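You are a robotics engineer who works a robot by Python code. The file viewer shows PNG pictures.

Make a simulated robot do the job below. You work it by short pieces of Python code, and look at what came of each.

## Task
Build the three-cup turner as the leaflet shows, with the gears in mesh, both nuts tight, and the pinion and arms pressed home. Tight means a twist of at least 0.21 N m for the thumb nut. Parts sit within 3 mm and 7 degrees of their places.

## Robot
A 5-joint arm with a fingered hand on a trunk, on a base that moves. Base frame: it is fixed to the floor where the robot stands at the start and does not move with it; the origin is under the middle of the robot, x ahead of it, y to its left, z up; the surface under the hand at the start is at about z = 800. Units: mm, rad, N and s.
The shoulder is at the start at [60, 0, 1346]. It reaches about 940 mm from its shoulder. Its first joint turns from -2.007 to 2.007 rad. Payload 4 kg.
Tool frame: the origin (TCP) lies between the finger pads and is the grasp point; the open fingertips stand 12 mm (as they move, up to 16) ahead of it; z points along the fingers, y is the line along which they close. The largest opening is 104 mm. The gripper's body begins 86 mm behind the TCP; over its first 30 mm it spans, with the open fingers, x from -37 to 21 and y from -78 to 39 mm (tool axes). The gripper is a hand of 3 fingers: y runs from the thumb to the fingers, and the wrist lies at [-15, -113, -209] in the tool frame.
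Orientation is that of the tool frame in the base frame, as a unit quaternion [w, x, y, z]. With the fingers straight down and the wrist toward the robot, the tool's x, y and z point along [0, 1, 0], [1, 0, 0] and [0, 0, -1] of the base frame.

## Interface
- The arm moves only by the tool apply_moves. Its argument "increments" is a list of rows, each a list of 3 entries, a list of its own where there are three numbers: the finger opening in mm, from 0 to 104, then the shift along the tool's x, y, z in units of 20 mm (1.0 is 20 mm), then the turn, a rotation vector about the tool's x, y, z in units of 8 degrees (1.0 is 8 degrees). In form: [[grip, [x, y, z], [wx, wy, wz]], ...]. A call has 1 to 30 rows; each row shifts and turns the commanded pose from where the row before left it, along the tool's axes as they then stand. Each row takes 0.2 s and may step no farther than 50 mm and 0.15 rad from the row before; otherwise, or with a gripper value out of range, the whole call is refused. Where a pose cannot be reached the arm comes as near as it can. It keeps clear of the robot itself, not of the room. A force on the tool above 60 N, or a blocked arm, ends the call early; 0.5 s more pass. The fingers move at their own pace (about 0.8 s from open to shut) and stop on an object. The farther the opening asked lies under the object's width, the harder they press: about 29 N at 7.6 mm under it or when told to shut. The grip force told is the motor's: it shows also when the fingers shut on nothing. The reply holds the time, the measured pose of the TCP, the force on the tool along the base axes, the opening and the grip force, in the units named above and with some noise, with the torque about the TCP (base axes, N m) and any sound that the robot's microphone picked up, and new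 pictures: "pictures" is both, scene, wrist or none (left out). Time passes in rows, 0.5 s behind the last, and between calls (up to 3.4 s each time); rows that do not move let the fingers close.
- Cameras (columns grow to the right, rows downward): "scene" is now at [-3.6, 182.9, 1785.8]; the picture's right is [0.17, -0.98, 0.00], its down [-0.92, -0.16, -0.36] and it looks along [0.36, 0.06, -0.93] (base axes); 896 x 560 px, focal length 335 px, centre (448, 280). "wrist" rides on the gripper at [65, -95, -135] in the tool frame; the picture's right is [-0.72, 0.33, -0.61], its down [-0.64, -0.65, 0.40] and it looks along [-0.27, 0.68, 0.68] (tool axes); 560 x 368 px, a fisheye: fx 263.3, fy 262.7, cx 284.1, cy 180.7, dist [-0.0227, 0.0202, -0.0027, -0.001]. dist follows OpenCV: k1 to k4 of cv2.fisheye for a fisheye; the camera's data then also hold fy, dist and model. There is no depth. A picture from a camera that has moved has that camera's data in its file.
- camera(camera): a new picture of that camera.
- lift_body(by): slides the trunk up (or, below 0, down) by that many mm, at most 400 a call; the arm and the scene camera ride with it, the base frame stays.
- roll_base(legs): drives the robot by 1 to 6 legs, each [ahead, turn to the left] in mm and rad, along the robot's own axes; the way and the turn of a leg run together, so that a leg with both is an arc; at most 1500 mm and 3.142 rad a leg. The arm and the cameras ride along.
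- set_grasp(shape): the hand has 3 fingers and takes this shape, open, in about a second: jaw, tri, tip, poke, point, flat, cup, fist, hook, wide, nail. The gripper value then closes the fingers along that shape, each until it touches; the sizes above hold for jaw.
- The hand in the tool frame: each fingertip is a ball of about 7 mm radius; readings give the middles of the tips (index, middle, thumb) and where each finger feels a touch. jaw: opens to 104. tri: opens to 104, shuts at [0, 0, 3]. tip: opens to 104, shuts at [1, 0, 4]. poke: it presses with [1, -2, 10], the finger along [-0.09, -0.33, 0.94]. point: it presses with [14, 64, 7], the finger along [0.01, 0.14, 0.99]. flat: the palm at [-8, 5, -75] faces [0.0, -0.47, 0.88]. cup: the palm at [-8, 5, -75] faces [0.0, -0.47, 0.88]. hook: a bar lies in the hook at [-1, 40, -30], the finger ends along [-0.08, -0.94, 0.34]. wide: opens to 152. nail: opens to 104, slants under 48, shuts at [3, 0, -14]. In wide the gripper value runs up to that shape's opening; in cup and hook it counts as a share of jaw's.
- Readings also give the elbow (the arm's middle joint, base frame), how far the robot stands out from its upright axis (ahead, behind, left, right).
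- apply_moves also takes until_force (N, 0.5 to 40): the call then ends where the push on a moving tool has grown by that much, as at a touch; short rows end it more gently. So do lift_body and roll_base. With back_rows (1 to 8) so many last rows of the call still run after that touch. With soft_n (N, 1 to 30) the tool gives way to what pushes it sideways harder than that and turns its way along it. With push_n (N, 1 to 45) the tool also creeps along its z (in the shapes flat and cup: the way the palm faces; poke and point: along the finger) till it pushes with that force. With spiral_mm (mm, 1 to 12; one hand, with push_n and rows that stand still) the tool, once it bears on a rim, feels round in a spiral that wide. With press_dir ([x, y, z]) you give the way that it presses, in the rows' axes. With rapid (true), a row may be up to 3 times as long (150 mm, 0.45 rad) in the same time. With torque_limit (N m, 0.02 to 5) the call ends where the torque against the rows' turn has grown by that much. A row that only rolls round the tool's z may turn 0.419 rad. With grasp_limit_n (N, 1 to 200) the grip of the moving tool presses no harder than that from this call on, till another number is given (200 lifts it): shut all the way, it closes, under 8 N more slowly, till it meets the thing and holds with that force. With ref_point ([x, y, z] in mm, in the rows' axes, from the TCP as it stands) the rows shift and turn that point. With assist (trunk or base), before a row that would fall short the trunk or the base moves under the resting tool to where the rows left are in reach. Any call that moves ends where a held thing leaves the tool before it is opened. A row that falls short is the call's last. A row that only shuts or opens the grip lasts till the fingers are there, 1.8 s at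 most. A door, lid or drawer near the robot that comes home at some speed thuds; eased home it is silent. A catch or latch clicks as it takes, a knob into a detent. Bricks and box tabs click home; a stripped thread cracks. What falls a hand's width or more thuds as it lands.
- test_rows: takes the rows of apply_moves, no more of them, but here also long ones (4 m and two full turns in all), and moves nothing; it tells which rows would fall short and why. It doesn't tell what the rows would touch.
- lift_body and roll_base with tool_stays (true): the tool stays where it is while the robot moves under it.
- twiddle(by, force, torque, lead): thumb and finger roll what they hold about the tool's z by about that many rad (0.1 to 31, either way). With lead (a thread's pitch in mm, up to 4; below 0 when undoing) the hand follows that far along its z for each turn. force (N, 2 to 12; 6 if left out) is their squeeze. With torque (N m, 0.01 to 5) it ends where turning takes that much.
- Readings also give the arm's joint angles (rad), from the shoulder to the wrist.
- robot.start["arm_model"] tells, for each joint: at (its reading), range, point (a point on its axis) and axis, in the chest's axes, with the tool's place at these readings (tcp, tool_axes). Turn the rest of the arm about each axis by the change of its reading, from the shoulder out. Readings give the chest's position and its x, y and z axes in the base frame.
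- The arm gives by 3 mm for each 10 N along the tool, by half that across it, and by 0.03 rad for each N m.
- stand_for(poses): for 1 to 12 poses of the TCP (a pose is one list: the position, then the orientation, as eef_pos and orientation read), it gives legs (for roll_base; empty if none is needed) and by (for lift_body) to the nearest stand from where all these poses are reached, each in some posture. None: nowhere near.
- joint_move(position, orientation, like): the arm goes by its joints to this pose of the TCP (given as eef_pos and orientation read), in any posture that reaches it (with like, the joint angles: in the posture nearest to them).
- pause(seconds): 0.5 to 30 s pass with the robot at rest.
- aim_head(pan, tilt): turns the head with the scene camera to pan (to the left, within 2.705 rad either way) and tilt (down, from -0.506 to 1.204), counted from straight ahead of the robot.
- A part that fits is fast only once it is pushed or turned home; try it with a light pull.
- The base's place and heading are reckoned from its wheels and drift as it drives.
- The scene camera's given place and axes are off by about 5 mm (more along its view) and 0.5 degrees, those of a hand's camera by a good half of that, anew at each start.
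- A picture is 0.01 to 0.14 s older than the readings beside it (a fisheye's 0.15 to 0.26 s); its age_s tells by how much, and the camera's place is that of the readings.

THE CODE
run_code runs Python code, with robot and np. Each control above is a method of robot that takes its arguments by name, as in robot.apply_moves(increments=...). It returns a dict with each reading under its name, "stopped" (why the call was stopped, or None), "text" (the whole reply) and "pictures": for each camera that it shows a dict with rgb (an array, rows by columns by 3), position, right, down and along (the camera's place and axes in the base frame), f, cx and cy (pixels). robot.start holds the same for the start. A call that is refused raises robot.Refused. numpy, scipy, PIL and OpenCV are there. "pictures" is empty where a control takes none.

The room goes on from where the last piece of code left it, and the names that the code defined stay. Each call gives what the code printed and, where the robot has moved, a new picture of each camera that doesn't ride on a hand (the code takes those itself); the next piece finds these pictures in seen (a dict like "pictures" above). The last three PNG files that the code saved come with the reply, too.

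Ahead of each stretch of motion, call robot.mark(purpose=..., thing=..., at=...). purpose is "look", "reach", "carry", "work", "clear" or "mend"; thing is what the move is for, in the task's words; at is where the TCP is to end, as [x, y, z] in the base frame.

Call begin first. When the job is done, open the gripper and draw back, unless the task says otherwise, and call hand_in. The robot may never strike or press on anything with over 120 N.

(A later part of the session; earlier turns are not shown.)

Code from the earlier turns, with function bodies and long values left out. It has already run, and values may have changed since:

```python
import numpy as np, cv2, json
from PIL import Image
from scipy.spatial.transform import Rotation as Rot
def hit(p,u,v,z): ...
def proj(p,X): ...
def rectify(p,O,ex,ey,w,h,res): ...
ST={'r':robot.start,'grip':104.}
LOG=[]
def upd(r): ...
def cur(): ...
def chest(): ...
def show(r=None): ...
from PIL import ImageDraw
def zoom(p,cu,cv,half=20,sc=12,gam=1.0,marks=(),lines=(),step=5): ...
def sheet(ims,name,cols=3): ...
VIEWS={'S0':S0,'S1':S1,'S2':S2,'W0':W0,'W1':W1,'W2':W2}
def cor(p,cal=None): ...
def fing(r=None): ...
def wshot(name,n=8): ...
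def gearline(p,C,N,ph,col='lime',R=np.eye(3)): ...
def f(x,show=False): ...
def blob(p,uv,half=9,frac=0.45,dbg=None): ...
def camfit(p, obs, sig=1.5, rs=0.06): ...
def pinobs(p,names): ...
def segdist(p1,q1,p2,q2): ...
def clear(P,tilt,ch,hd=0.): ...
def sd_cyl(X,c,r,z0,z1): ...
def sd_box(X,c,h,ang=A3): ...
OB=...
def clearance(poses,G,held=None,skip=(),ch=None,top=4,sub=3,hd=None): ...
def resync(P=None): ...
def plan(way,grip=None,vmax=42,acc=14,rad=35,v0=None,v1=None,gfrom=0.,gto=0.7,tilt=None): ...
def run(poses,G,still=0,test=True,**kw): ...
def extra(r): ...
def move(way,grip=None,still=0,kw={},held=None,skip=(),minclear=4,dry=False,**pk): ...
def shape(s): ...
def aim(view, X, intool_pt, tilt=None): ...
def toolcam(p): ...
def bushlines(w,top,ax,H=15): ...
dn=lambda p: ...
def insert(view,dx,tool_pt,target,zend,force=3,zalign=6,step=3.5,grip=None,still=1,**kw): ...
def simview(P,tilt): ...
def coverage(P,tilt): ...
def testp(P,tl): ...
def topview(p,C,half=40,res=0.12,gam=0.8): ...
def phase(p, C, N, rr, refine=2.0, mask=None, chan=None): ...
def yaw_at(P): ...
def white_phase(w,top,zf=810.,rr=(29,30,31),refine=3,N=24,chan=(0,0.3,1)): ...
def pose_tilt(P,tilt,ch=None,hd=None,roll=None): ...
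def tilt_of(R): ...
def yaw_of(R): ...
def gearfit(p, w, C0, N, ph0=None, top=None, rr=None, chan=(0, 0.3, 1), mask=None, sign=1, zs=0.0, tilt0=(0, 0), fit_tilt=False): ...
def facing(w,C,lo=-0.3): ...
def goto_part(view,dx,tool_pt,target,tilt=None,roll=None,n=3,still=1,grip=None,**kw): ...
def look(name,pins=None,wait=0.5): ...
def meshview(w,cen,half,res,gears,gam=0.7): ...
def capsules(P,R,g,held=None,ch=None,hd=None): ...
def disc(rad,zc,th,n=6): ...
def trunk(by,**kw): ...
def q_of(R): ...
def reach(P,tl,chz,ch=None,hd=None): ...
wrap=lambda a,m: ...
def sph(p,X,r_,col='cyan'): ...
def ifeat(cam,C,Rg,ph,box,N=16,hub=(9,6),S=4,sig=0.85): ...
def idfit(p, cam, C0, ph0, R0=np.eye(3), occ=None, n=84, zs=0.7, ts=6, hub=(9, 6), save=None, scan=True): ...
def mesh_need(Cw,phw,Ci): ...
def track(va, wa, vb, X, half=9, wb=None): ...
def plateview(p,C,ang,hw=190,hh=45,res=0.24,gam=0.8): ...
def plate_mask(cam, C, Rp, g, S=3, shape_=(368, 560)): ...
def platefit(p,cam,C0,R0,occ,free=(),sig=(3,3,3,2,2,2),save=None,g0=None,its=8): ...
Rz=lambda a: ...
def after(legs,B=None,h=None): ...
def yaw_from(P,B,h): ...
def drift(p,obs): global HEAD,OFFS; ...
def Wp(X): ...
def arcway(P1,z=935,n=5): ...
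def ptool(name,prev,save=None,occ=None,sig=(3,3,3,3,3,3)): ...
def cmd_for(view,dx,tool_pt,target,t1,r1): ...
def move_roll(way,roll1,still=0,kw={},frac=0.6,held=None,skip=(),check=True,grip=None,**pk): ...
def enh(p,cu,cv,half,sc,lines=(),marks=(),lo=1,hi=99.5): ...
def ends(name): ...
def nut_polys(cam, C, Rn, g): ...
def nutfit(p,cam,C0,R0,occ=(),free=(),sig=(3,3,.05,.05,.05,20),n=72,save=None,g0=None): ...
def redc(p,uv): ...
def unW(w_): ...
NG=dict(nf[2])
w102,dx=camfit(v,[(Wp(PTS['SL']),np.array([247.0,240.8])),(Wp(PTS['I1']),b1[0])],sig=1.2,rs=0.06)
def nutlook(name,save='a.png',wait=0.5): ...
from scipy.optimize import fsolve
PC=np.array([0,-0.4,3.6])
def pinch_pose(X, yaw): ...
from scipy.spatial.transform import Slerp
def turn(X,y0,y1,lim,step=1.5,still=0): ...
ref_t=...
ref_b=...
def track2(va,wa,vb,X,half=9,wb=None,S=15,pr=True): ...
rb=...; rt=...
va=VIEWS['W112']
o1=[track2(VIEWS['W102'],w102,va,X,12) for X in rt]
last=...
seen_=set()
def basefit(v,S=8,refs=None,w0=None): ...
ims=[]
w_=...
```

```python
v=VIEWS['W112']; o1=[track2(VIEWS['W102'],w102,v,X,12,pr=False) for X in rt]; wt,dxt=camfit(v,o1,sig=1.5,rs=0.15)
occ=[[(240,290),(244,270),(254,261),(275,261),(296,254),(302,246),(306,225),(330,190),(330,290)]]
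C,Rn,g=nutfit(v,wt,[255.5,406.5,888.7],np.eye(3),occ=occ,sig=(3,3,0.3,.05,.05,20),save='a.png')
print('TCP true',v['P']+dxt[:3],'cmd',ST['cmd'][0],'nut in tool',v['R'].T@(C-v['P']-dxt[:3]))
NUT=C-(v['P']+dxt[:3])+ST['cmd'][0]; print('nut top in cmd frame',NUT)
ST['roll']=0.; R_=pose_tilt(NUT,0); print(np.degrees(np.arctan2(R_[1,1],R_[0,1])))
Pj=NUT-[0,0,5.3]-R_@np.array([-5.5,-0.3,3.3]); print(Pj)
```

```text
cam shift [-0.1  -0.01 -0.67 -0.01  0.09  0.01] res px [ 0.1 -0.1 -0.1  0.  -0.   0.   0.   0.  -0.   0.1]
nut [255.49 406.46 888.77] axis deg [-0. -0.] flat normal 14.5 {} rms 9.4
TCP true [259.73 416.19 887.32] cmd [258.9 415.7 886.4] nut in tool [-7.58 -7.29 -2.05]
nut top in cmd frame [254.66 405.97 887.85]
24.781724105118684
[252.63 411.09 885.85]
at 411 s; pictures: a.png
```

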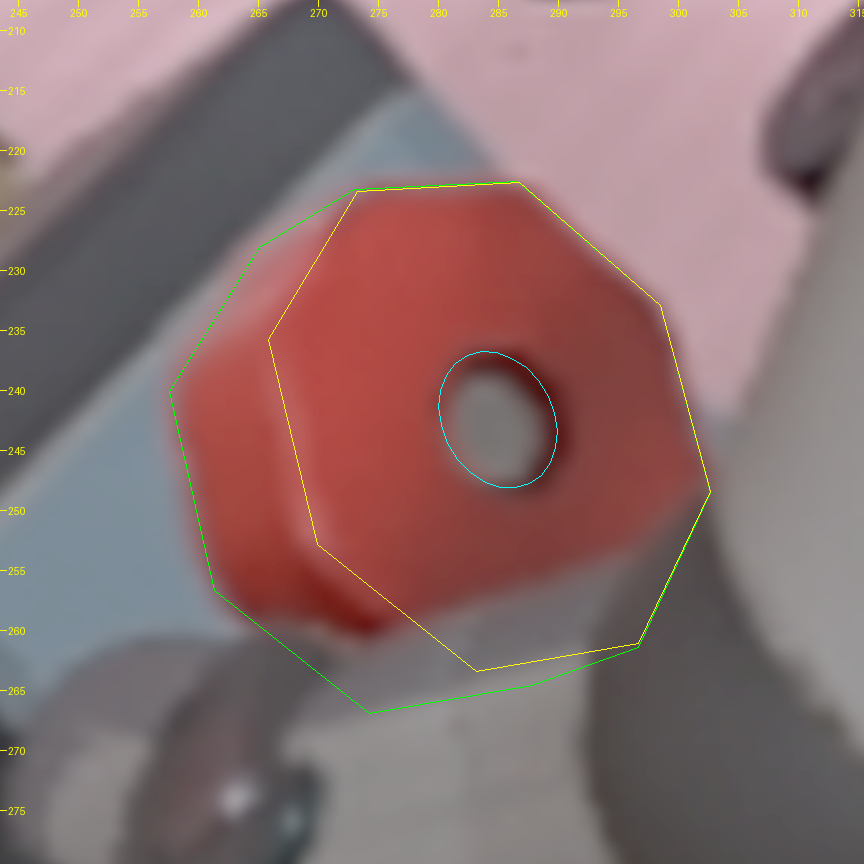

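```python
P0_,R0_=ST['cmd']; up=Pj+[0,0,9]; Ru=pose_tilt(up,0,roll=0)
sl=Slerp([0,1],Rot.from_matrix([R0_,Ru])); ks=[0.35,0.75,1.]
r0=pinch_pose(P0_+R0_@PC,20)[2][1]
poses=[(P0_+(up-P0_)*k,pose_tilt(P0_+(up-P0_)*k,0,roll=r0*(1-k))) for k in ks]
ST['roll']=0.
r=run(poses,[58,68,75])
if not r['stopped']:
    shape('jaw'); fing()
    ks=[0.15,0.4,0.7,0.9,1.]; poses=[(up+(Pj-up)*k,pose_tilt(Pj,0)) for k in ks]
    r=run(poses,[85,65,48,38,38],still=3); fing()
    v=wshot('W113'); o1=[track2(VIEWS['W102'],w102,v,X,12,pr=False) for X in rt]; wt,dxt=camfit(v,o1,sig=1.5,rs=0.15)
    print('TCP true',v['P']+dxt[:3],'nut mid in tool',v['R'].T@(C-[0,0,5.3]-v['P']-dxt[:3]))
    hull,hole,uv=nut_polys(wt,C,Rn,NG); cl=lambda q:[tuple(k) for k in np.r_[q,q[:1]]]
    zoom(v,278,232,50,10,0.7,lines=[(cl(hull),'lime'),(cl(hole),'cyan')]).save('a.png')
```

```text
t 412.5 stop None | pos [250.5, 406.0, 895.2] z [-0.002, -0.003, -1.0] yaw 25.2 | F [-0.2, 0.4, -0.7] T [-0.01, -0.01, 0.01] | open 75.1 gf 0.0 | chest [-125.2, 154.6, 1141.6]
tips [[5.9, 57.5, 2.9], [-11.3, 50.2, 3.7], [0.1, -59.0, 1.1]] touch None meanF None
t 415.4 stop None | pos [252.0, 407.4, 886.2] z [-0.002, -0.003, -1.0] yaw 25.2 | F [0.1, 0.6, -0.4] T [-0.02, -0.02, 0.01] | open 37.8 gf 0.1 | chest [-125.3, 154.5, 1141.6]
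tips [[5.8, 26.1, 4.5], [-11.6, 25.8, 4.5], [-0.2, -27.4, 2.4]] touch None meanF [0.16, 0.06, 0.01]
cam shift [-0.12 -0.61  1.12  0.08  0.03 -0.08] res px [-0.2  0.1  0.2 -0.2  0.  -0.1  0.   0.1 -0.1  0.1]
TCP true [251.75 406.77 887.46] nut mid in tool [-1.87  3.26  3.99]
at 415 s; pictures: scene, a.png
```

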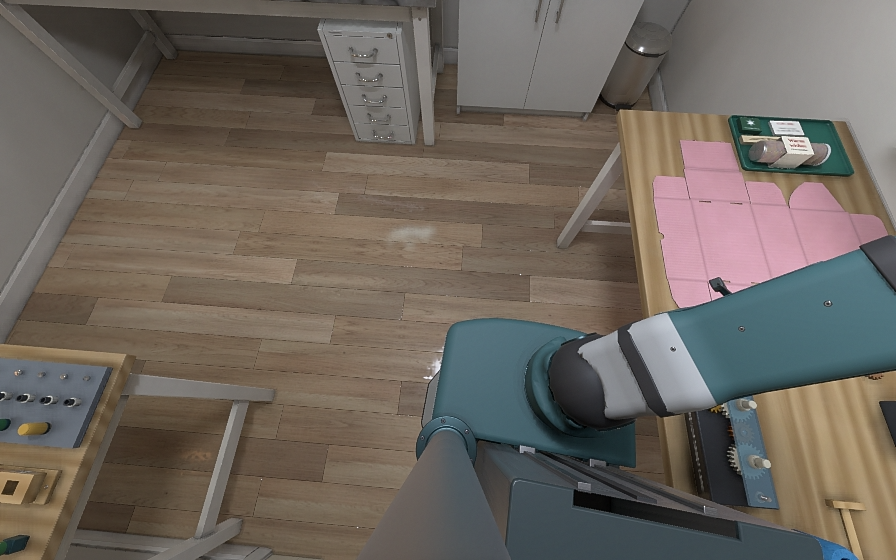

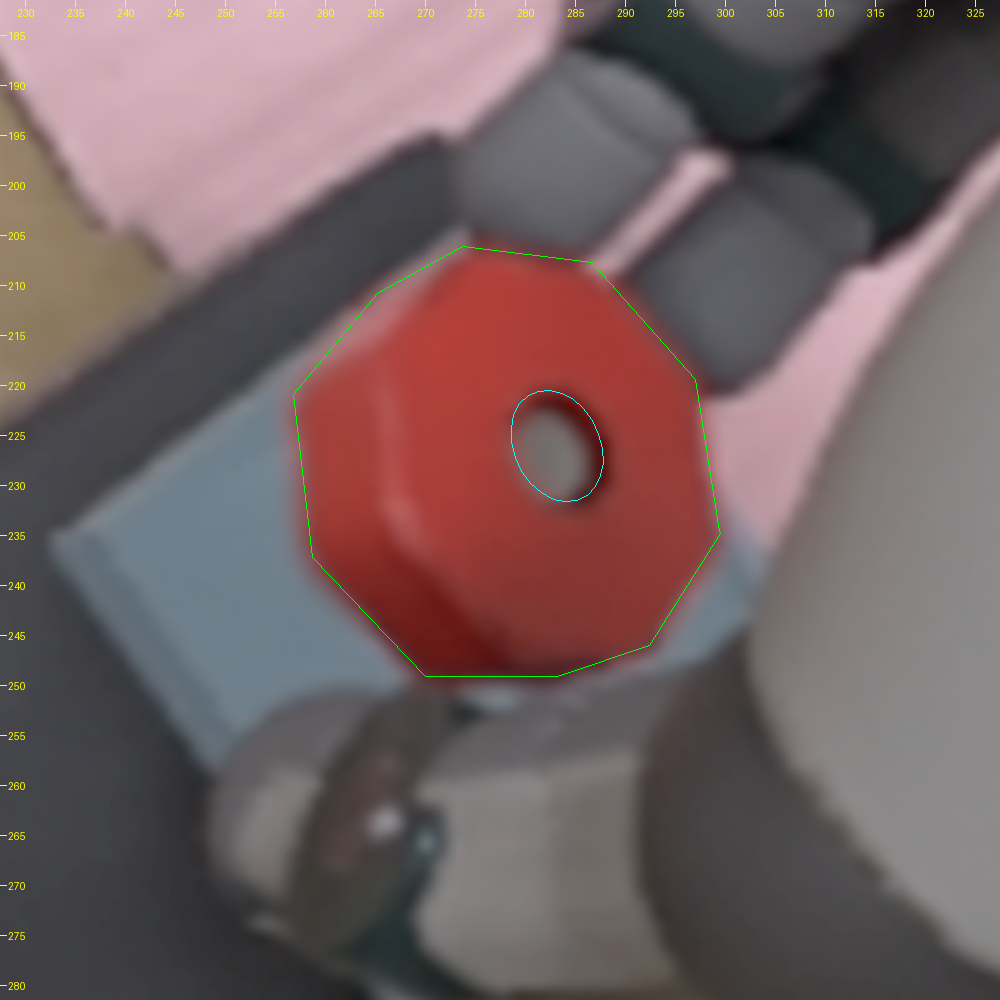

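```python
robot.mark(purpose='work',thing='left thumb nut',at=[254.,412.,887.])
Pc,Rc=ST['cmd']; Pj=Pc+v['R']@np.array([3.8,3.9,0.5]); Rj=pose_tilt(Pj,0)
poses=[(Pc+(Pj-Pc)*k,pose_tilt(Pc+(Pj-Pc)*k,0)) for k in (0.6,1,1,1,1,1,1)]
r=run(poses,[38,38,34,30,27,24,21],still=4,grasp_limit_n=200); fing()
def nutT(r=None,C_=None):
    r=r or ST['r']; P,R=cur(); F=np.array(r['contact_force']); T=np.array(r['ft_torque']); d=-R@np.array(C_ if C_ is not None else [-5.7,-0.6,3.4])
    return (T+np.cross(d,F)/1000)[2]
print('twist on nut (clockwise +)',nutT())
v=wshot('W114'); zoom(v,278,232,50,10,0.7).save('a.png')
```

```text
t 419.0 stop None | pos [252.7, 411.5, 887.3] z [-0.004, -0.002, -1.0] yaw 25.6 | F [-2.6, -0.8, 1.1] T [0.02, 0.0, -0.01] | open 23.5 gf 8.2 | chest [-125.6, 154.5, 1141.6]
tips [[5.7, 14.6, 3.4], [-11.7, 20.1, 3.1], [1.0, -17.8, 2.0]] touch [[2.8, 10.6, 2.9], [-10.7, 13.9, 3.2], [-0.4, -13.5, 2.5]] meanF [-1.99, -0.5, 0.05]
twist on nut (clockwise +) 0.005587007051339757
at 419 s; pictures: scene, a.png
```

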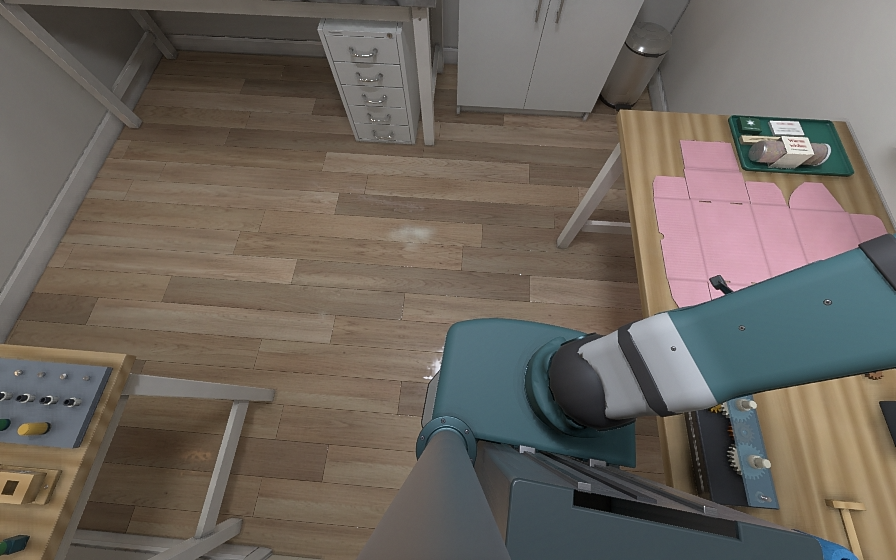

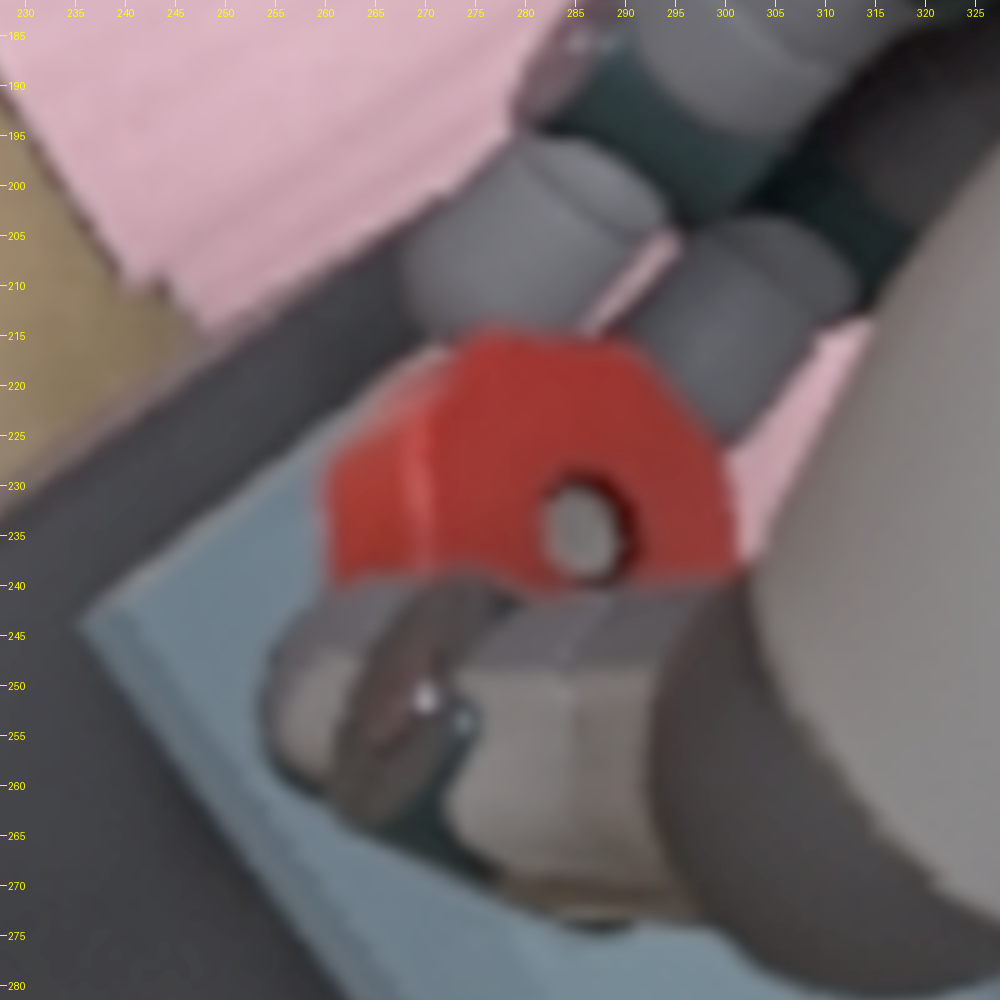

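```python
def nutph(name,occ,C0,save='a.png'):
    v=VIEWS[name]; o1=[track2(VIEWS['W102'],w102,v,X,12,pr=False) for X in rt[:4]]; wt,dxt=camfit(v,o1,sig=1.5,rs=0.15)
    C_,Rn_,g=nutfit(v,wt,C0,np.eye(3),occ=occ,sig=(3,3,0.3,.05,.05,20),save=save)
    Pt=v['P']+dxt[:3]; ct=v['R'].T@(C_-[0,0,5.3]-Pt); print('TCP true',Pt,'nut mid in tool',ct); return C_,ct
OCJ=[[(240,290),(250,246),(259,238),(275,237),(283,240),(300,237),(303,225),(330,190),(330,290)],[(264,212),(266,195),(315,195),(315,212),(300,226),(292,215),(285,213),(276,213),(271,216)]]
C_,ct=nutph('W114',OCJ,C)
C_,ct=nutph('W113',[[(240,290),(246,258),(256,249),(275,250),(296,247),(303,240),(306,215),(330,190),(330,290)],[(270,203),(270,185),(320,185),(320,207),(300,222),(288,206),(275,204)]],C,'b.png')
```

```text
cam shift [0.65 0.58 0.23 0.05 0.1  0.01] res px [ 0.4 -0.1 -0.4  0.1 -0.1 -0.1 -0.   0. ]
nut [254.91 406.91 889.19] axis deg [-0. -0.] flat normal 13.5 {} rms 9.9
TCP true [253.33 412.29 887.51] nut mid in tool [-5.53 -0.89  3.62]
cam shift [-0.38 -0.56  1.14  0.06 -0.01 -0.1 ] res px [-0.2  0.1  0.2 -0.1  0.1 -0.1  0.   0.1]
nut [254.65 406.37 889.39] axis deg [-0. -0.] flat normal 14.4 {} rms 9.9
TCP true [251.49 406.83 887.48] nut mid in tool [-1.75  2.68  3.38]
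at 419 s; pictures: a.png, b.png
```

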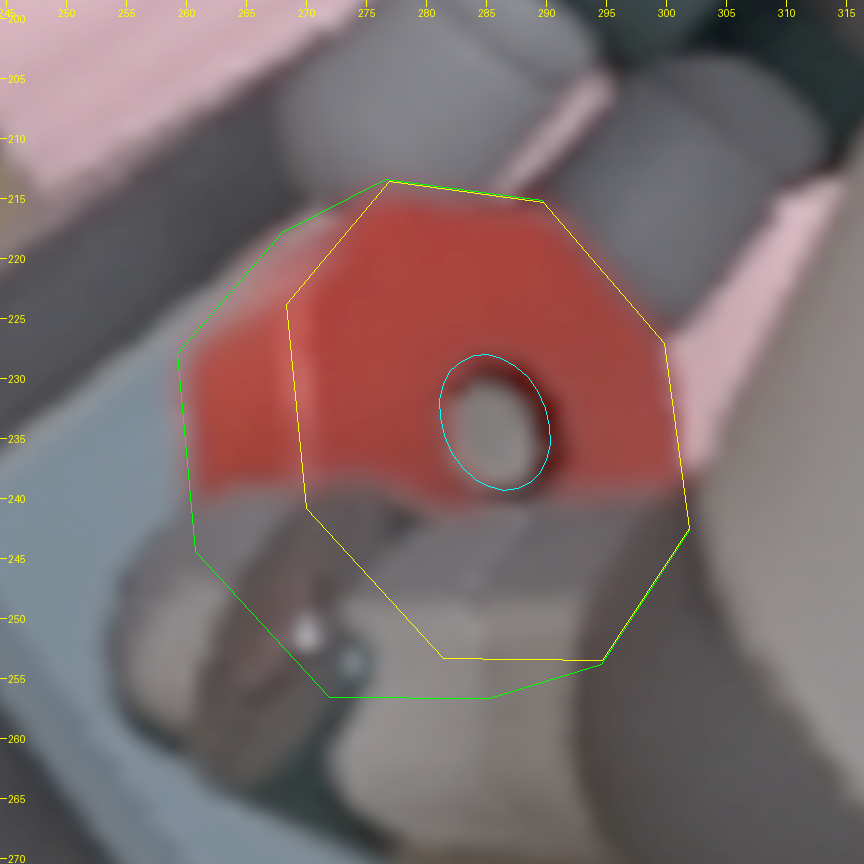

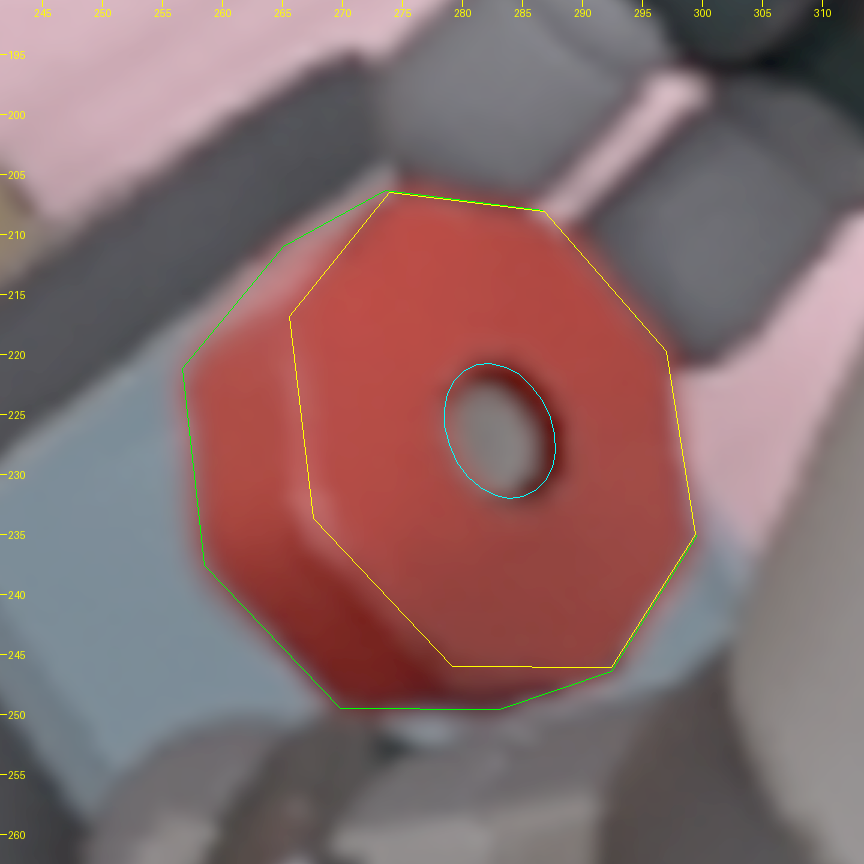

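```python
def level_pose(X,tp,yaw):
    # tool point tp at X, the closing line level and at this yaw
    def mk(x):
        P=np.array(X,float)
        for _ in range(4): R=pose_tilt(P,x[0],roll=x[1]); P=np.array(X,float)-R@np.array(tp,float)
        return P,R
    def f(x):
        P,R=mk(x); return [np.degrees(R[2,1]),(np.degrees(np.arctan2(R[1,1],R[0,1]))-yaw+180)%360-180]
    x=fsolve(f,[0.1,0.1]); return mk(x)+(x,)
def yawof(R): return np.degrees(np.arctan2(R[1,1],R[0,1]))
def twist(dy,tp,n=3,shift=(0,0,0),grip=None,still=2,pre=0,**kw):
    Pc,Rc=ST['cmd']; X=Pc+Rc@np.array(tp,float); y0=yawof(Rc); g=ST['grip'] if grip is None else grip
    ps=[level_pose(X+Rc@np.array(shift,float)*k,tp,y0-dy*k) for k in np.arange(1,n+1)/n]
    r=run([(Pc,Rc)]*pre+[p[:2] for p in ps],[g]*(n+pre),still=still,**kw); ST['roll']=ps[-1][2][1]; fing()
    P,R=cur(); print('F tool',(R.T@np.array(r['contact_force'])).round(1),'twist',round(nutT(C_=ct),3)); return r
r=twist(6,(-3,-18,3),n=3,grip=12,pre=3)
v=wshot('W115'); C_,ct=nutph('W115',OCJ,C)
```

```text
t 420.9 stop None | pos [252.6, 411.7, 887.5] z [-0.024, 0.063, -0.998] yaw 19.9 | F [-5.6, 6.0, -0.2] T [-0.05, -0.01, 0.13] | open 18.1 gf 23.4 | chest [-125.7, 154.7, 1141.0]
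tips [[6.2, 13.5, 3.7], [-9.6, 18.4, 4.0], [0.0, -17.6, 2.8]] touch [[3.8, 10.0, 2.8], [-10.1, 14.1, 4.0], [-1.7, -12.0, 3.0]] meanF [-4.48, 5.53, 0.87]
F tool [ 7.5 -3.2  0.7] twist 0.115
cam shift [ 2.36  0.58 -0.05  0.08  0.39  0.08] res px [ 0.5 -0.2 -1.1  0.4 -0.  -0.3  0.4  0.1]
nut [255.4  406.82 889.02] axis deg [-0. -0.] flat normal 14.8 {} rms 9.6
TCP true [254.98 412.38 887.49] nut mid in tool [-5.61 -1.5   3.4 ]
at 421 s; pictures: scene, a.png
```

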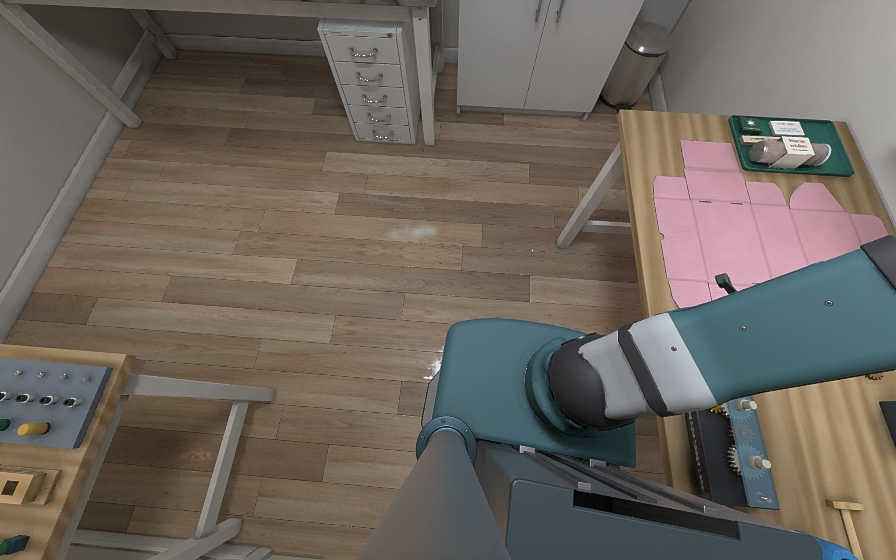

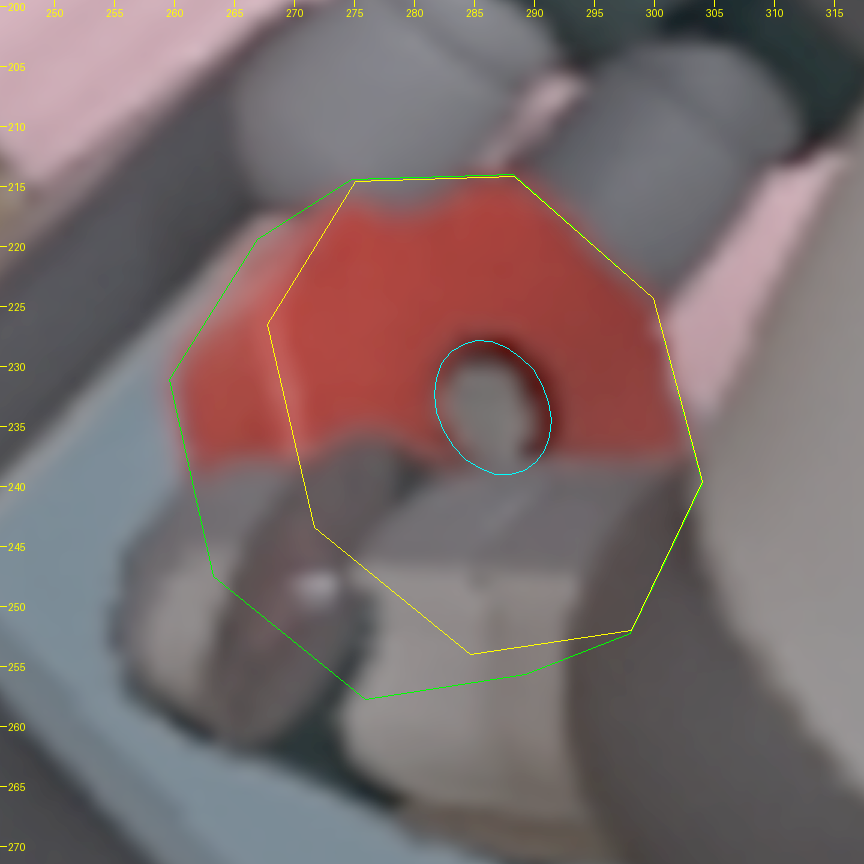

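```python
r=twist(6,(-5.7,0,3.4),n=3,shift=(0,-0.7,0),grip=12,torque_limit=0.2)
v=wshot('W116'); C_,ct=nutph('W116',OCJ,C)
```

```text
t 422.0 stop None | pos [252.5, 412.0, 887.5] z [-0.034, 0.132, -0.991] yaw 14.3 | F [-3.6, 5.7, 0.5] T [-0.03, -0.05, 0.23] | open 18.3 gf 25.1 | chest [-125.6, 154.7, 1141.0]
tips [[7.7, 13.1, 3.3], [-9.6, 18.4, 4.0], [-1.6, -17.5, 2.2]] touch [[3.8, 10.0, 2.3], [-10.1, 15.2, 4.0], [-1.8, -12.5, 2.4]] meanF [-4.0, 5.69, 1.76]
F tool [ 6.4 -2.1  0.4] twist 0.25
cam shift [ 0.09  0.75  0.29  0.05 -0.04 -0.02] res px [ 0.1 -0.1  0.  -0.   0.   0.  -0.1  0. ]
nut [255.56 406.16 888.79] axis deg [-0. -0.] flat normal 15.5 {} rms 8.6
TCP true [252.63 412.86 887.85] nut mid in tool [-7.74  1.16  3.34]
at 422 s; pictures: scene, a.png
```

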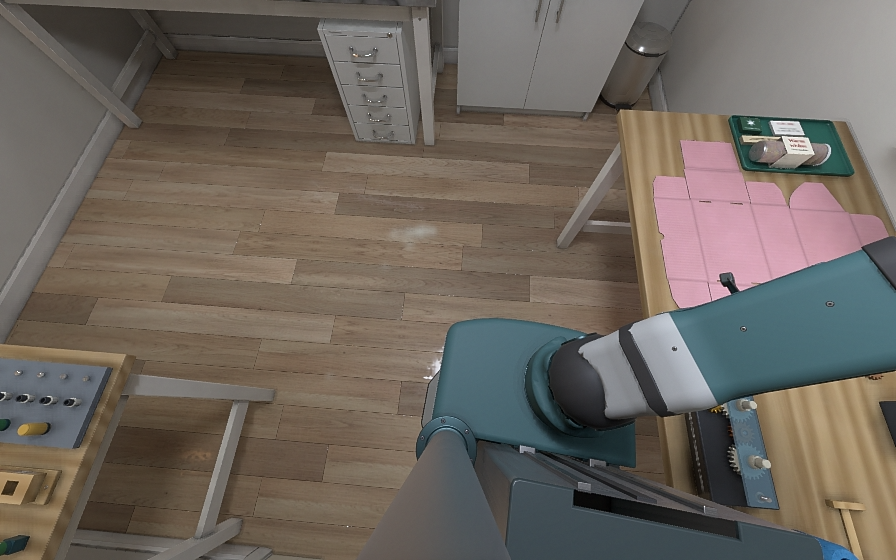

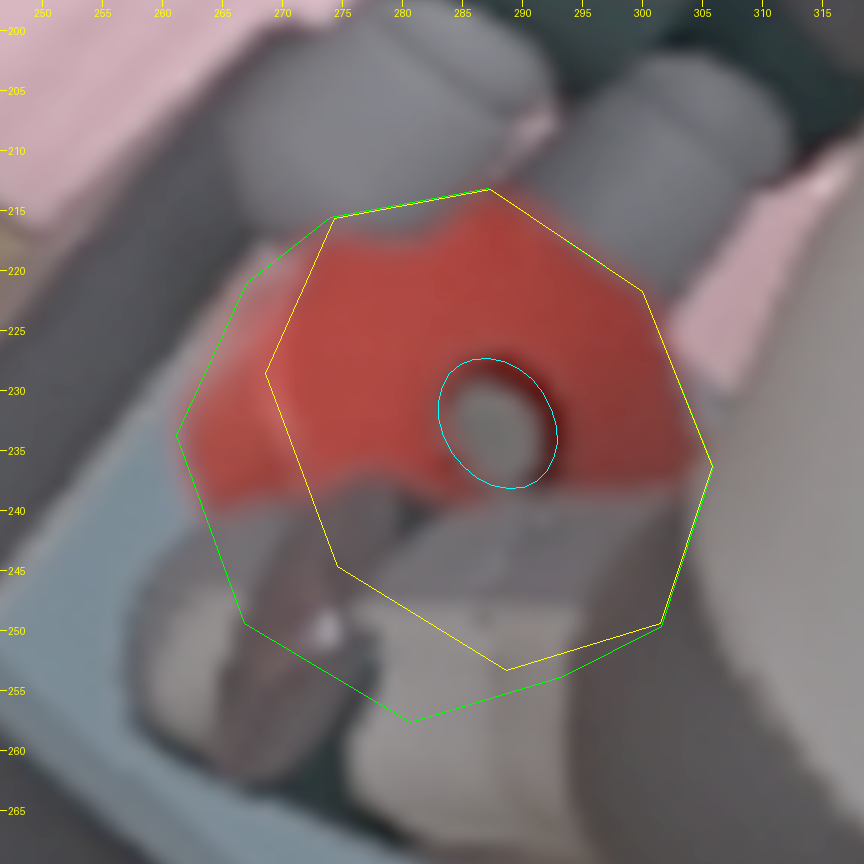

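```python
r=twist(3,(-6,0,3.4),n=2,grip=12,torque_limit=0.15)
v=wshot('W117'); C_,ct=nutph('W117',OCJ,C); print(r['text'])
```

```text
t 422.9 stop None | pos [252.8, 412.6, 887.9] z [-0.036, 0.172, -0.984] yaw 11.1 | F [-3.3, 6.4, 0.7] T [-0.04, -0.16, 0.29] | open 18.8 gf 25.4 | chest [-125.5, 154.7, 1141.0]
tips [[6.5, 12.4, 2.9], [-9.1, 20.1, 4.2], [-0.8, -17.4, 1.8]] touch [[4.2, 8.6, 2.6], [-9.6, 15.6, 4.0], [-3.2, -12.1, 2.4]] meanF [-3.46, 7.1, 0.5]
F tool [ 6.9 -2.   0.5] twist 0.296
cam shift [-0.15  0.32  0.34 -0.04 -0.15  0.27] res px [ 0.2 -0.3 -0.2 -0.1  0.   0.2  0.   0.1]
nut [256.1  406.32 888.9 ] axis deg [-0. -0.] flat normal 13.5 {} rms 8.8
TCP true [252.6  412.99 888.18] nut mid in tool [-7.91  2.17  3.23]
clock: 422.9
eef_pos: [252.8, 412.6, 887.9]
orientation: [-0.069, 0.633, 0.769, 0.055]
contact_force: [-3.3, 6.4, 0.7]
mean force: [-3.46, 7.1, 0.5]
ft_torque: [-0.04, -0.16, 0.29]
opening: 18.8
gripper_force: 25.4
shape: jaw
fingertips: [[6.5, 12.4, 2.9], [-9.1, 20.1, 4.2], [-0.8, -17.4, 1.8]]
touch: [[4.2, 8.6, 2.6], [-9.6, 15.6, 4.0], [-3.2, -12.1, 2.4]]
joint angles: [1.127, 0.464, 0.0, 2.443, 0.0, -0.429, 0.291]
elbow: [44.4, 291.2, 1427.5]
joints allow a turn about the tool's z of: [0.0, 0.0]
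trunk travel left (down, up): [-654.0, 336.0]
robot x, y, heading: [-127.0, 153.3, 1.548]
stands out: [294.0, 286.0, 326.0, 435.0]
chest position: [-125.5, 154.7, 1141.0]
chest axes: [[0.018, 0.9998, -0.0006], [-0.9998, 0.018, -0.0003], [-0.0003, 0.0006, 1.0]]
head pan, tilt: [0.173, 1.201]
at 423 s; pictures: scene, a.png
```

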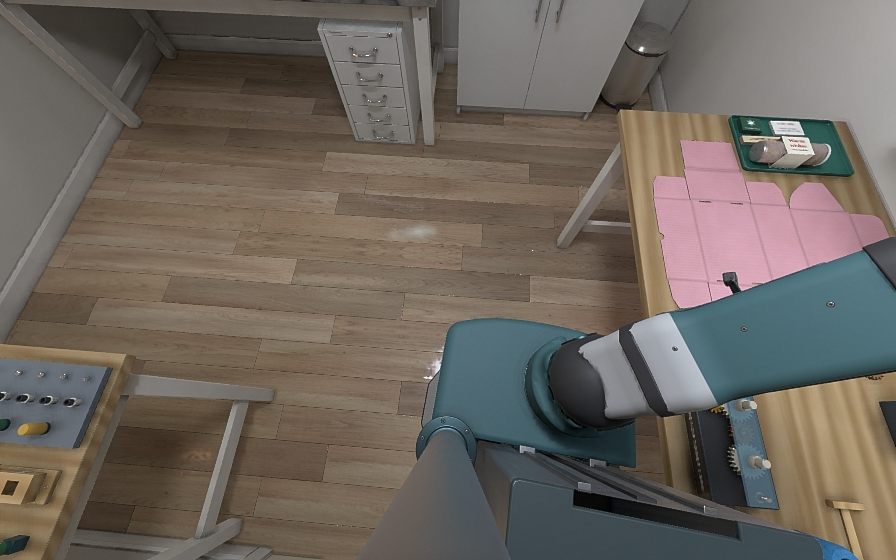

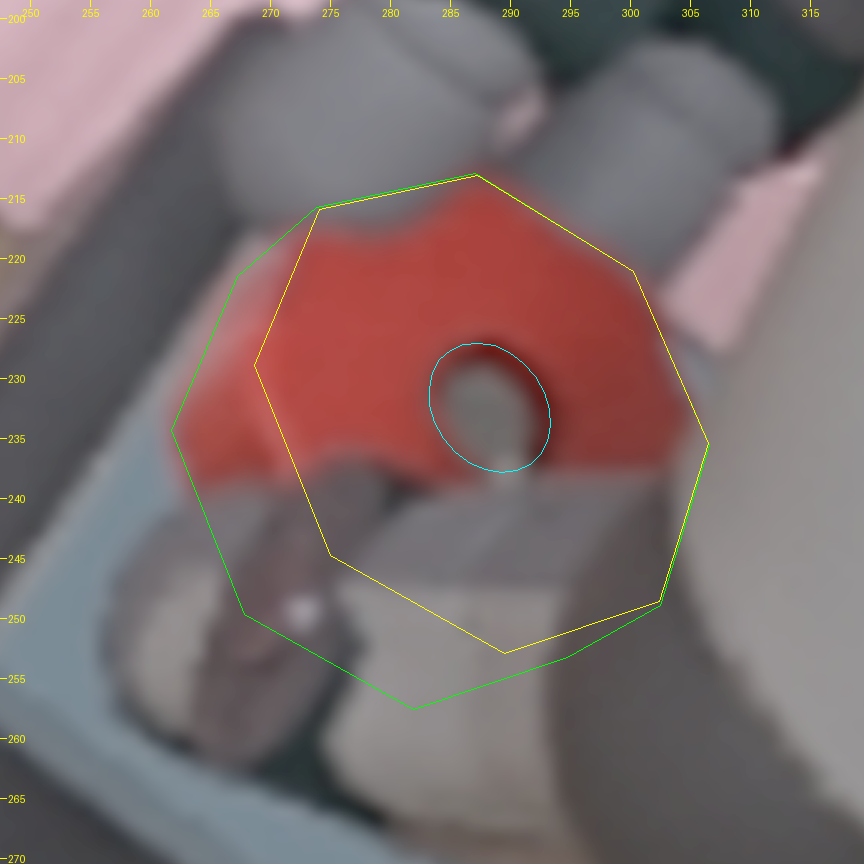

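```python
robot.mark(purpose='clear',thing='left thumb nut',at=[245.,405.,945.])
Pc,Rc=ST['cmd']; r0=ST['roll']; t0=tilt_of(Rc); top=np.array([245.,405.,945.])
poses=[(Pc,Rc)]*3; G=[26,40,52]
for k,kk in zip((0.1,0.3,0.6,0.87,1.),(0.1,0.35,0.65,0.9,1.)):
    P_=Pc+(top-Pc)*np.array([k*k,k*k,k]); poses.append((P_,pose_tilt(P_,t0*(1-kk),roll=r0*(1-kk)))); G.append(52)
ST['roll']=0.
r=run(poses,G,still=3); v=wshot('W118'); Image.fromarray(v['rgb']).resize((1400,920),Image.LANCZOS).save('a.png')
OB['nutL']=('c',(262.,402.3),16,874,889)
T_=dict(nut2=(240,-55,815),nut2up=(240,-55,860),SR=(282.4,85.4,890),SRup=(282.4,85.4,930),arm1=(586,-50,930),arm3=(593,-161,930),P1=(268.6,345,1000),P2=(274,245,1030),P3=(279,144.6,1030),P3d=(279,144.6,990),f1=(388,3.5,870),f2=(572,-281,870),f3=(456,-296,870),P3h=(279,144.6,1100),P1h=(268.6,345,1100))
for legs in ([[-150,np.radians(-30)]],[[-160,np.radians(-45)]],[[-165,np.radians(-60)]],[[-170,np.radians(-80)]]):
    B,h=after(legs); print(legs,B.round(0),round(np.degrees(h)))
    for cz in (1141,1200,1260): print('  ',cz,{k:reach(Wp(X),0,cz,B,h) for k,X in T_.items()})
    print('   yaw',{k:round(yaw_from(Wp(X),B,h)) for k,X in T_.items()})
```

```text
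t 426.7 stop None | pos [244.9, 400.6, 945.3] z [-0.003, -0.001, -1.0] yaw 24.7 | F [-0.2, -1.1, -1.0] T [-0.03, 0.03, 0.0] | open 50.5 gf 0.0 | chest [-125.3, 154.5, 1141.5]
[[-150, np.float64(-0.5235987755982988)]] [-166.   12.] 59
   1141 {'nut2': 303, 'nut2up': 289, 'SR': 307, 'SRup': 304, 'arm1': 616, 'arm3': 649, 'P1': 383, 'P2': 347, 'P3': 323, 'P3d': 313, 'f1': 417, 'f2': 677, 'f3': 582, 'P3h': 351, 'P1h': 413}
   1200 {'nut2': 331, 'nut2up': 309, 'SR': 320, 'SRup': 310, 'arm1': 619, 'arm3': 652, 'P1': 377, 'P2': 335, 'P3': 310, 'P3d': 308, 'f1': 430, 'f2': 684, 'f3': 592, 'P3h': 326, 'P1h': 393}
   1260 {'nut2': 366, 'nut2up': 339, 'SR': 344, 'SRup': 327, 'arm1': 628, 'arm3': 660, 'P1': 380, 'P2': 333, 'P3': 308, 'P3d': 314, 'f1': 451, 'f2': 698, 'f3': 607, 'P3h': 311, 'P1h': 380}
   yaw {'nut2': -19, 'nut2up': -19, 'SR': 2, 'SRup': 2, 'arm1': -9, 'arm3': -17, 'P1': 34, 'P2': 23, 'P3': 10, 'P3d': 10, 'f1': -7, 'f2': -26, 'f3': -32, 'P3h': 10, 'P1h': 34}
[[-160, np.float64(-0.7853981633974483)]] [-188.   12.] 44
   1141 {'nut2': 309, 'nut2up': 295, 'SR': 317, 'SRup': 314, 'arm1': 624, 'arm3': 655, 'P1': 396, 'P2': 359, 'P3': 333, 'P3d': 324, 'f1': 425, 'f2': 680, 'f3': 585, 'P3h': 360, 'P1h': 425}
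   1200 {'nut2': 336, 'nut2up': 314, 'SR': 330, 'SRup': 320, 'arm1': 627, 'arm3': 657, 'P1': 390, 'P2': 347, 'P3': 321, 'P3d': 319, 'f1': 438, 'f2': 688, 'f3': 594, 'P3h': 337, 'P1h': 405}
   1260 {'nut2': 371, 'nut2up': 344, 'SR': 353, 'SRup': 336, 'arm1': 636, 'arm3': 666, 'P1': 394, 'P2': 346, 'P3': 319, 'P3d': 324, 'f1': 458, 'f2': 701, 'f3': 609, 'P3h': 322, 'P1h': 393}
   yaw {'nut2': -17, 'nut2up': -17, 'SR': 3, 'SRup': 3, 'arm1': -8, 'arm3': -17, 'P1': 34, 'P2': 23, 'P3': 11, 'P3d': 11, 'f1': -6, 'f2': -25, 'f3': -31, 'P3h': 11, 'P1h': 34}
[[-165, np.float64(-1.0471975511965976)]] [-207.   20.] 29
   1141 {'nut2': 316, 'nut2up': 303, 'SR': 327, 'SRup': 324, 'arm1': 633, 'arm3': 663, 'P1': 407, 'P2': 369, 'P3': 343, 'P3d': 334, 'f1': 435, 'f2': 687, 'f3': 591, 'P3h': 370, 'P1h': 435}
   1200 {'nut2': 343, 'nut2up': 322, 'SR': 339, 'SRup': 330, 'arm1': 636, 'arm3': 666, 'P1': 401, 'P2': 358, 'P3': 331, 'P3d': 329, 'f1': 447, 'f2': 695, 'f3': 600, 'P3h': 347, 'P1h': 416}
   1260 {'nut2': 377, 'nut2up': 351, 'SR': 362, 'SRup': 346, 'arm1': 645, 'arm3': 674, 'P1': 404, 'P2': 357, 'P3': 330, 'P3d': 335, 'f1': 467, 'f2': 708, 'f3': 615, 'P3h': 333, 'P1h': 404}
   yaw {'nut2': -16, 'nut2up': -16, 'SR': 3, 'SRup': 3, 'arm1': -8, 'arm3': -16, 'P1': 34, 'P2': 24, 'P3': 11, 'P3d': 11, 'f1': -6, 'f2': -25, 'f3': -30, 'P3h': 11, 'P1h': 34}
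[[-170, np.float64(-1.3962634015954636)]] [-228.   36.] 9
   1141 {'nut2': 329, 'nut2up': 316, 'SR': 341, 'SRup': 339, 'arm1': 647, 'arm3': 676, 'P1': 420, 'P2': 383, 'P3': 358, 'P3d': 349, 'f1': 449, 'f2': 700, 'f3': 603, 'P3h': 383, 'P1h': 447}
   1200 {'nut2': 354, 'nut2up': 334, 'SR': 353, 'SRup': 344, 'arm1': 650, 'arm3': 679, 'P1': 415, 'P2': 373, 'P3': 346, 'P3d': 344, 'f1': 461, 'f2': 707, 'f3': 612, 'P3h': 361, 'P1h': 429}
   1260 {'nut2': 388, 'nut2up': 362, 'SR': 375, 'SRup': 360, 'arm1': 659, 'arm3': 687, 'P1': 418, 'P2': 371, 'P3': 345, 'P3d': 349, 'f1': 480, 'f2': 720, 'f3': 626, 'P3h': 348, 'P1h': 417}
   yaw {'nut2': -15, 'nut2up': -15, 'SR': 4, 'SRup': 4, 'arm1': -8, 'arm3': -16, 'P1': 33, 'P2': 23, 'P3': 11, 'P3d': 11, 'f1': -5, 'f2': -24, 'f3': -29, 'P3h': 11, 'P1h': 33}
at 427 s; pictures: scene, a.png
```

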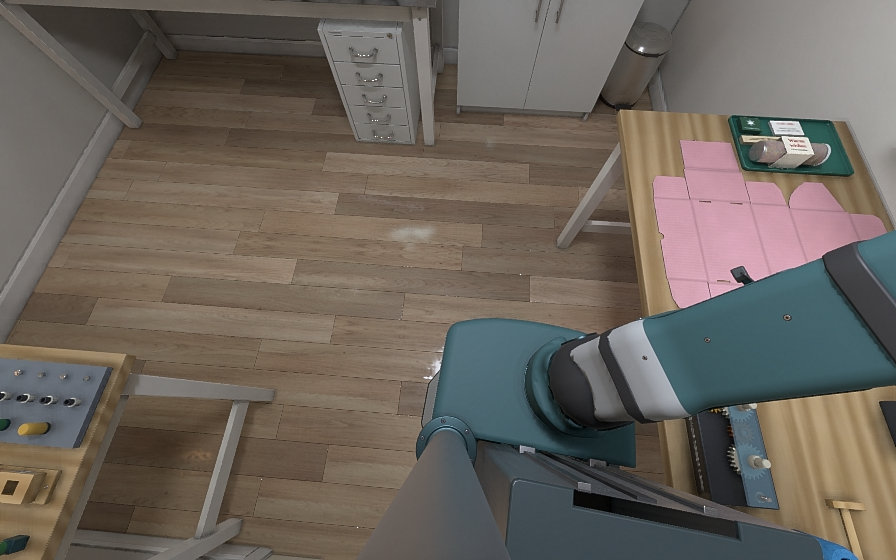

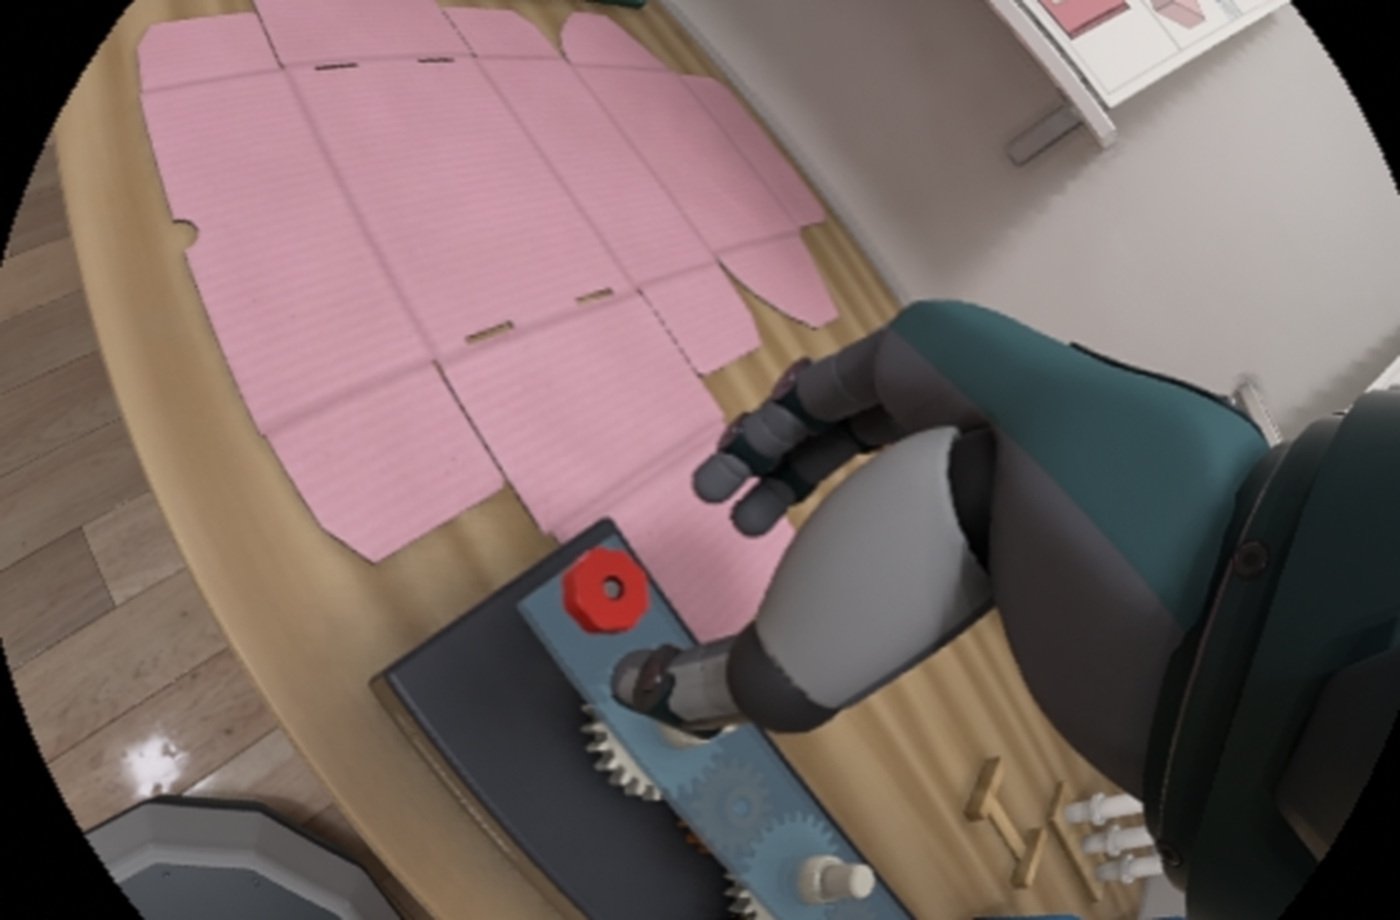

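```python
robot.mark(purpose='reach',thing='second thumb nut',at=[240.,-55.,815.])
c0,h0=chest(); Pc,Rc=ST['cmd']
r=upd(robot.roll_base(legs=[[-150,float(np.radians(-30))]])); show(); extra(r)
c1,h1=chest(); A=Rot.from_euler('z',h1-h0).as_matrix(); print(c1,np.degrees(h1),'pred',A@(Pc-c0)+c1)
resync()
if not r['stopped']:
    shape('tip'); show()
    v=wshot('W119'); w_=cor(v)
    im=Image.fromarray(v['rgb']).resize((1680,1104),Image.LANCZOS); d=ImageDraw.Draw(im)
    for X in [(240,-55,816.5),(282.4,85.4,887),(279.2,144.6,899.3),(274,244.9,899.3),(388,3.5,890),(586,-50,941),(589,-106,941),(593,-161,941),(572,-281,890),(456,-296,890)]:
        u=(proj(w_,Wp(X))+.5)*3; d.ellipse([u[0]-3,u[1]-3,u[0]+3,u[1]+3],outline='lime')
    im.save('a.png')
```

```text
t 428.9 stop None | pos [275.8, 32.9, 944.9] z [0.0, 0.0, -1.0] yaw -6.1 | F [0.6, 0.0, 0.4] T [0.0, 0.0, -0.02] | open 50.5 gf 0.0 | chest [-167.4, 9.3, 1140.8]
[-167.4    9.3 1140.8] 58.23147273706674 pred [278.91  35.44 944.3 ]
t 429.8 stop None | pos [276.0, 32.8, 944.9] z [-0.003, 0.0, -1.0] yaw -6.1 | F [0.7, -0.7, 0.0] T [0.03, 0.01, 0.0] | open 97.2 gf 0.0 | chest [-167.2, 9.7, 1140.8]
at 430 s; pictures: scene, a.png
```

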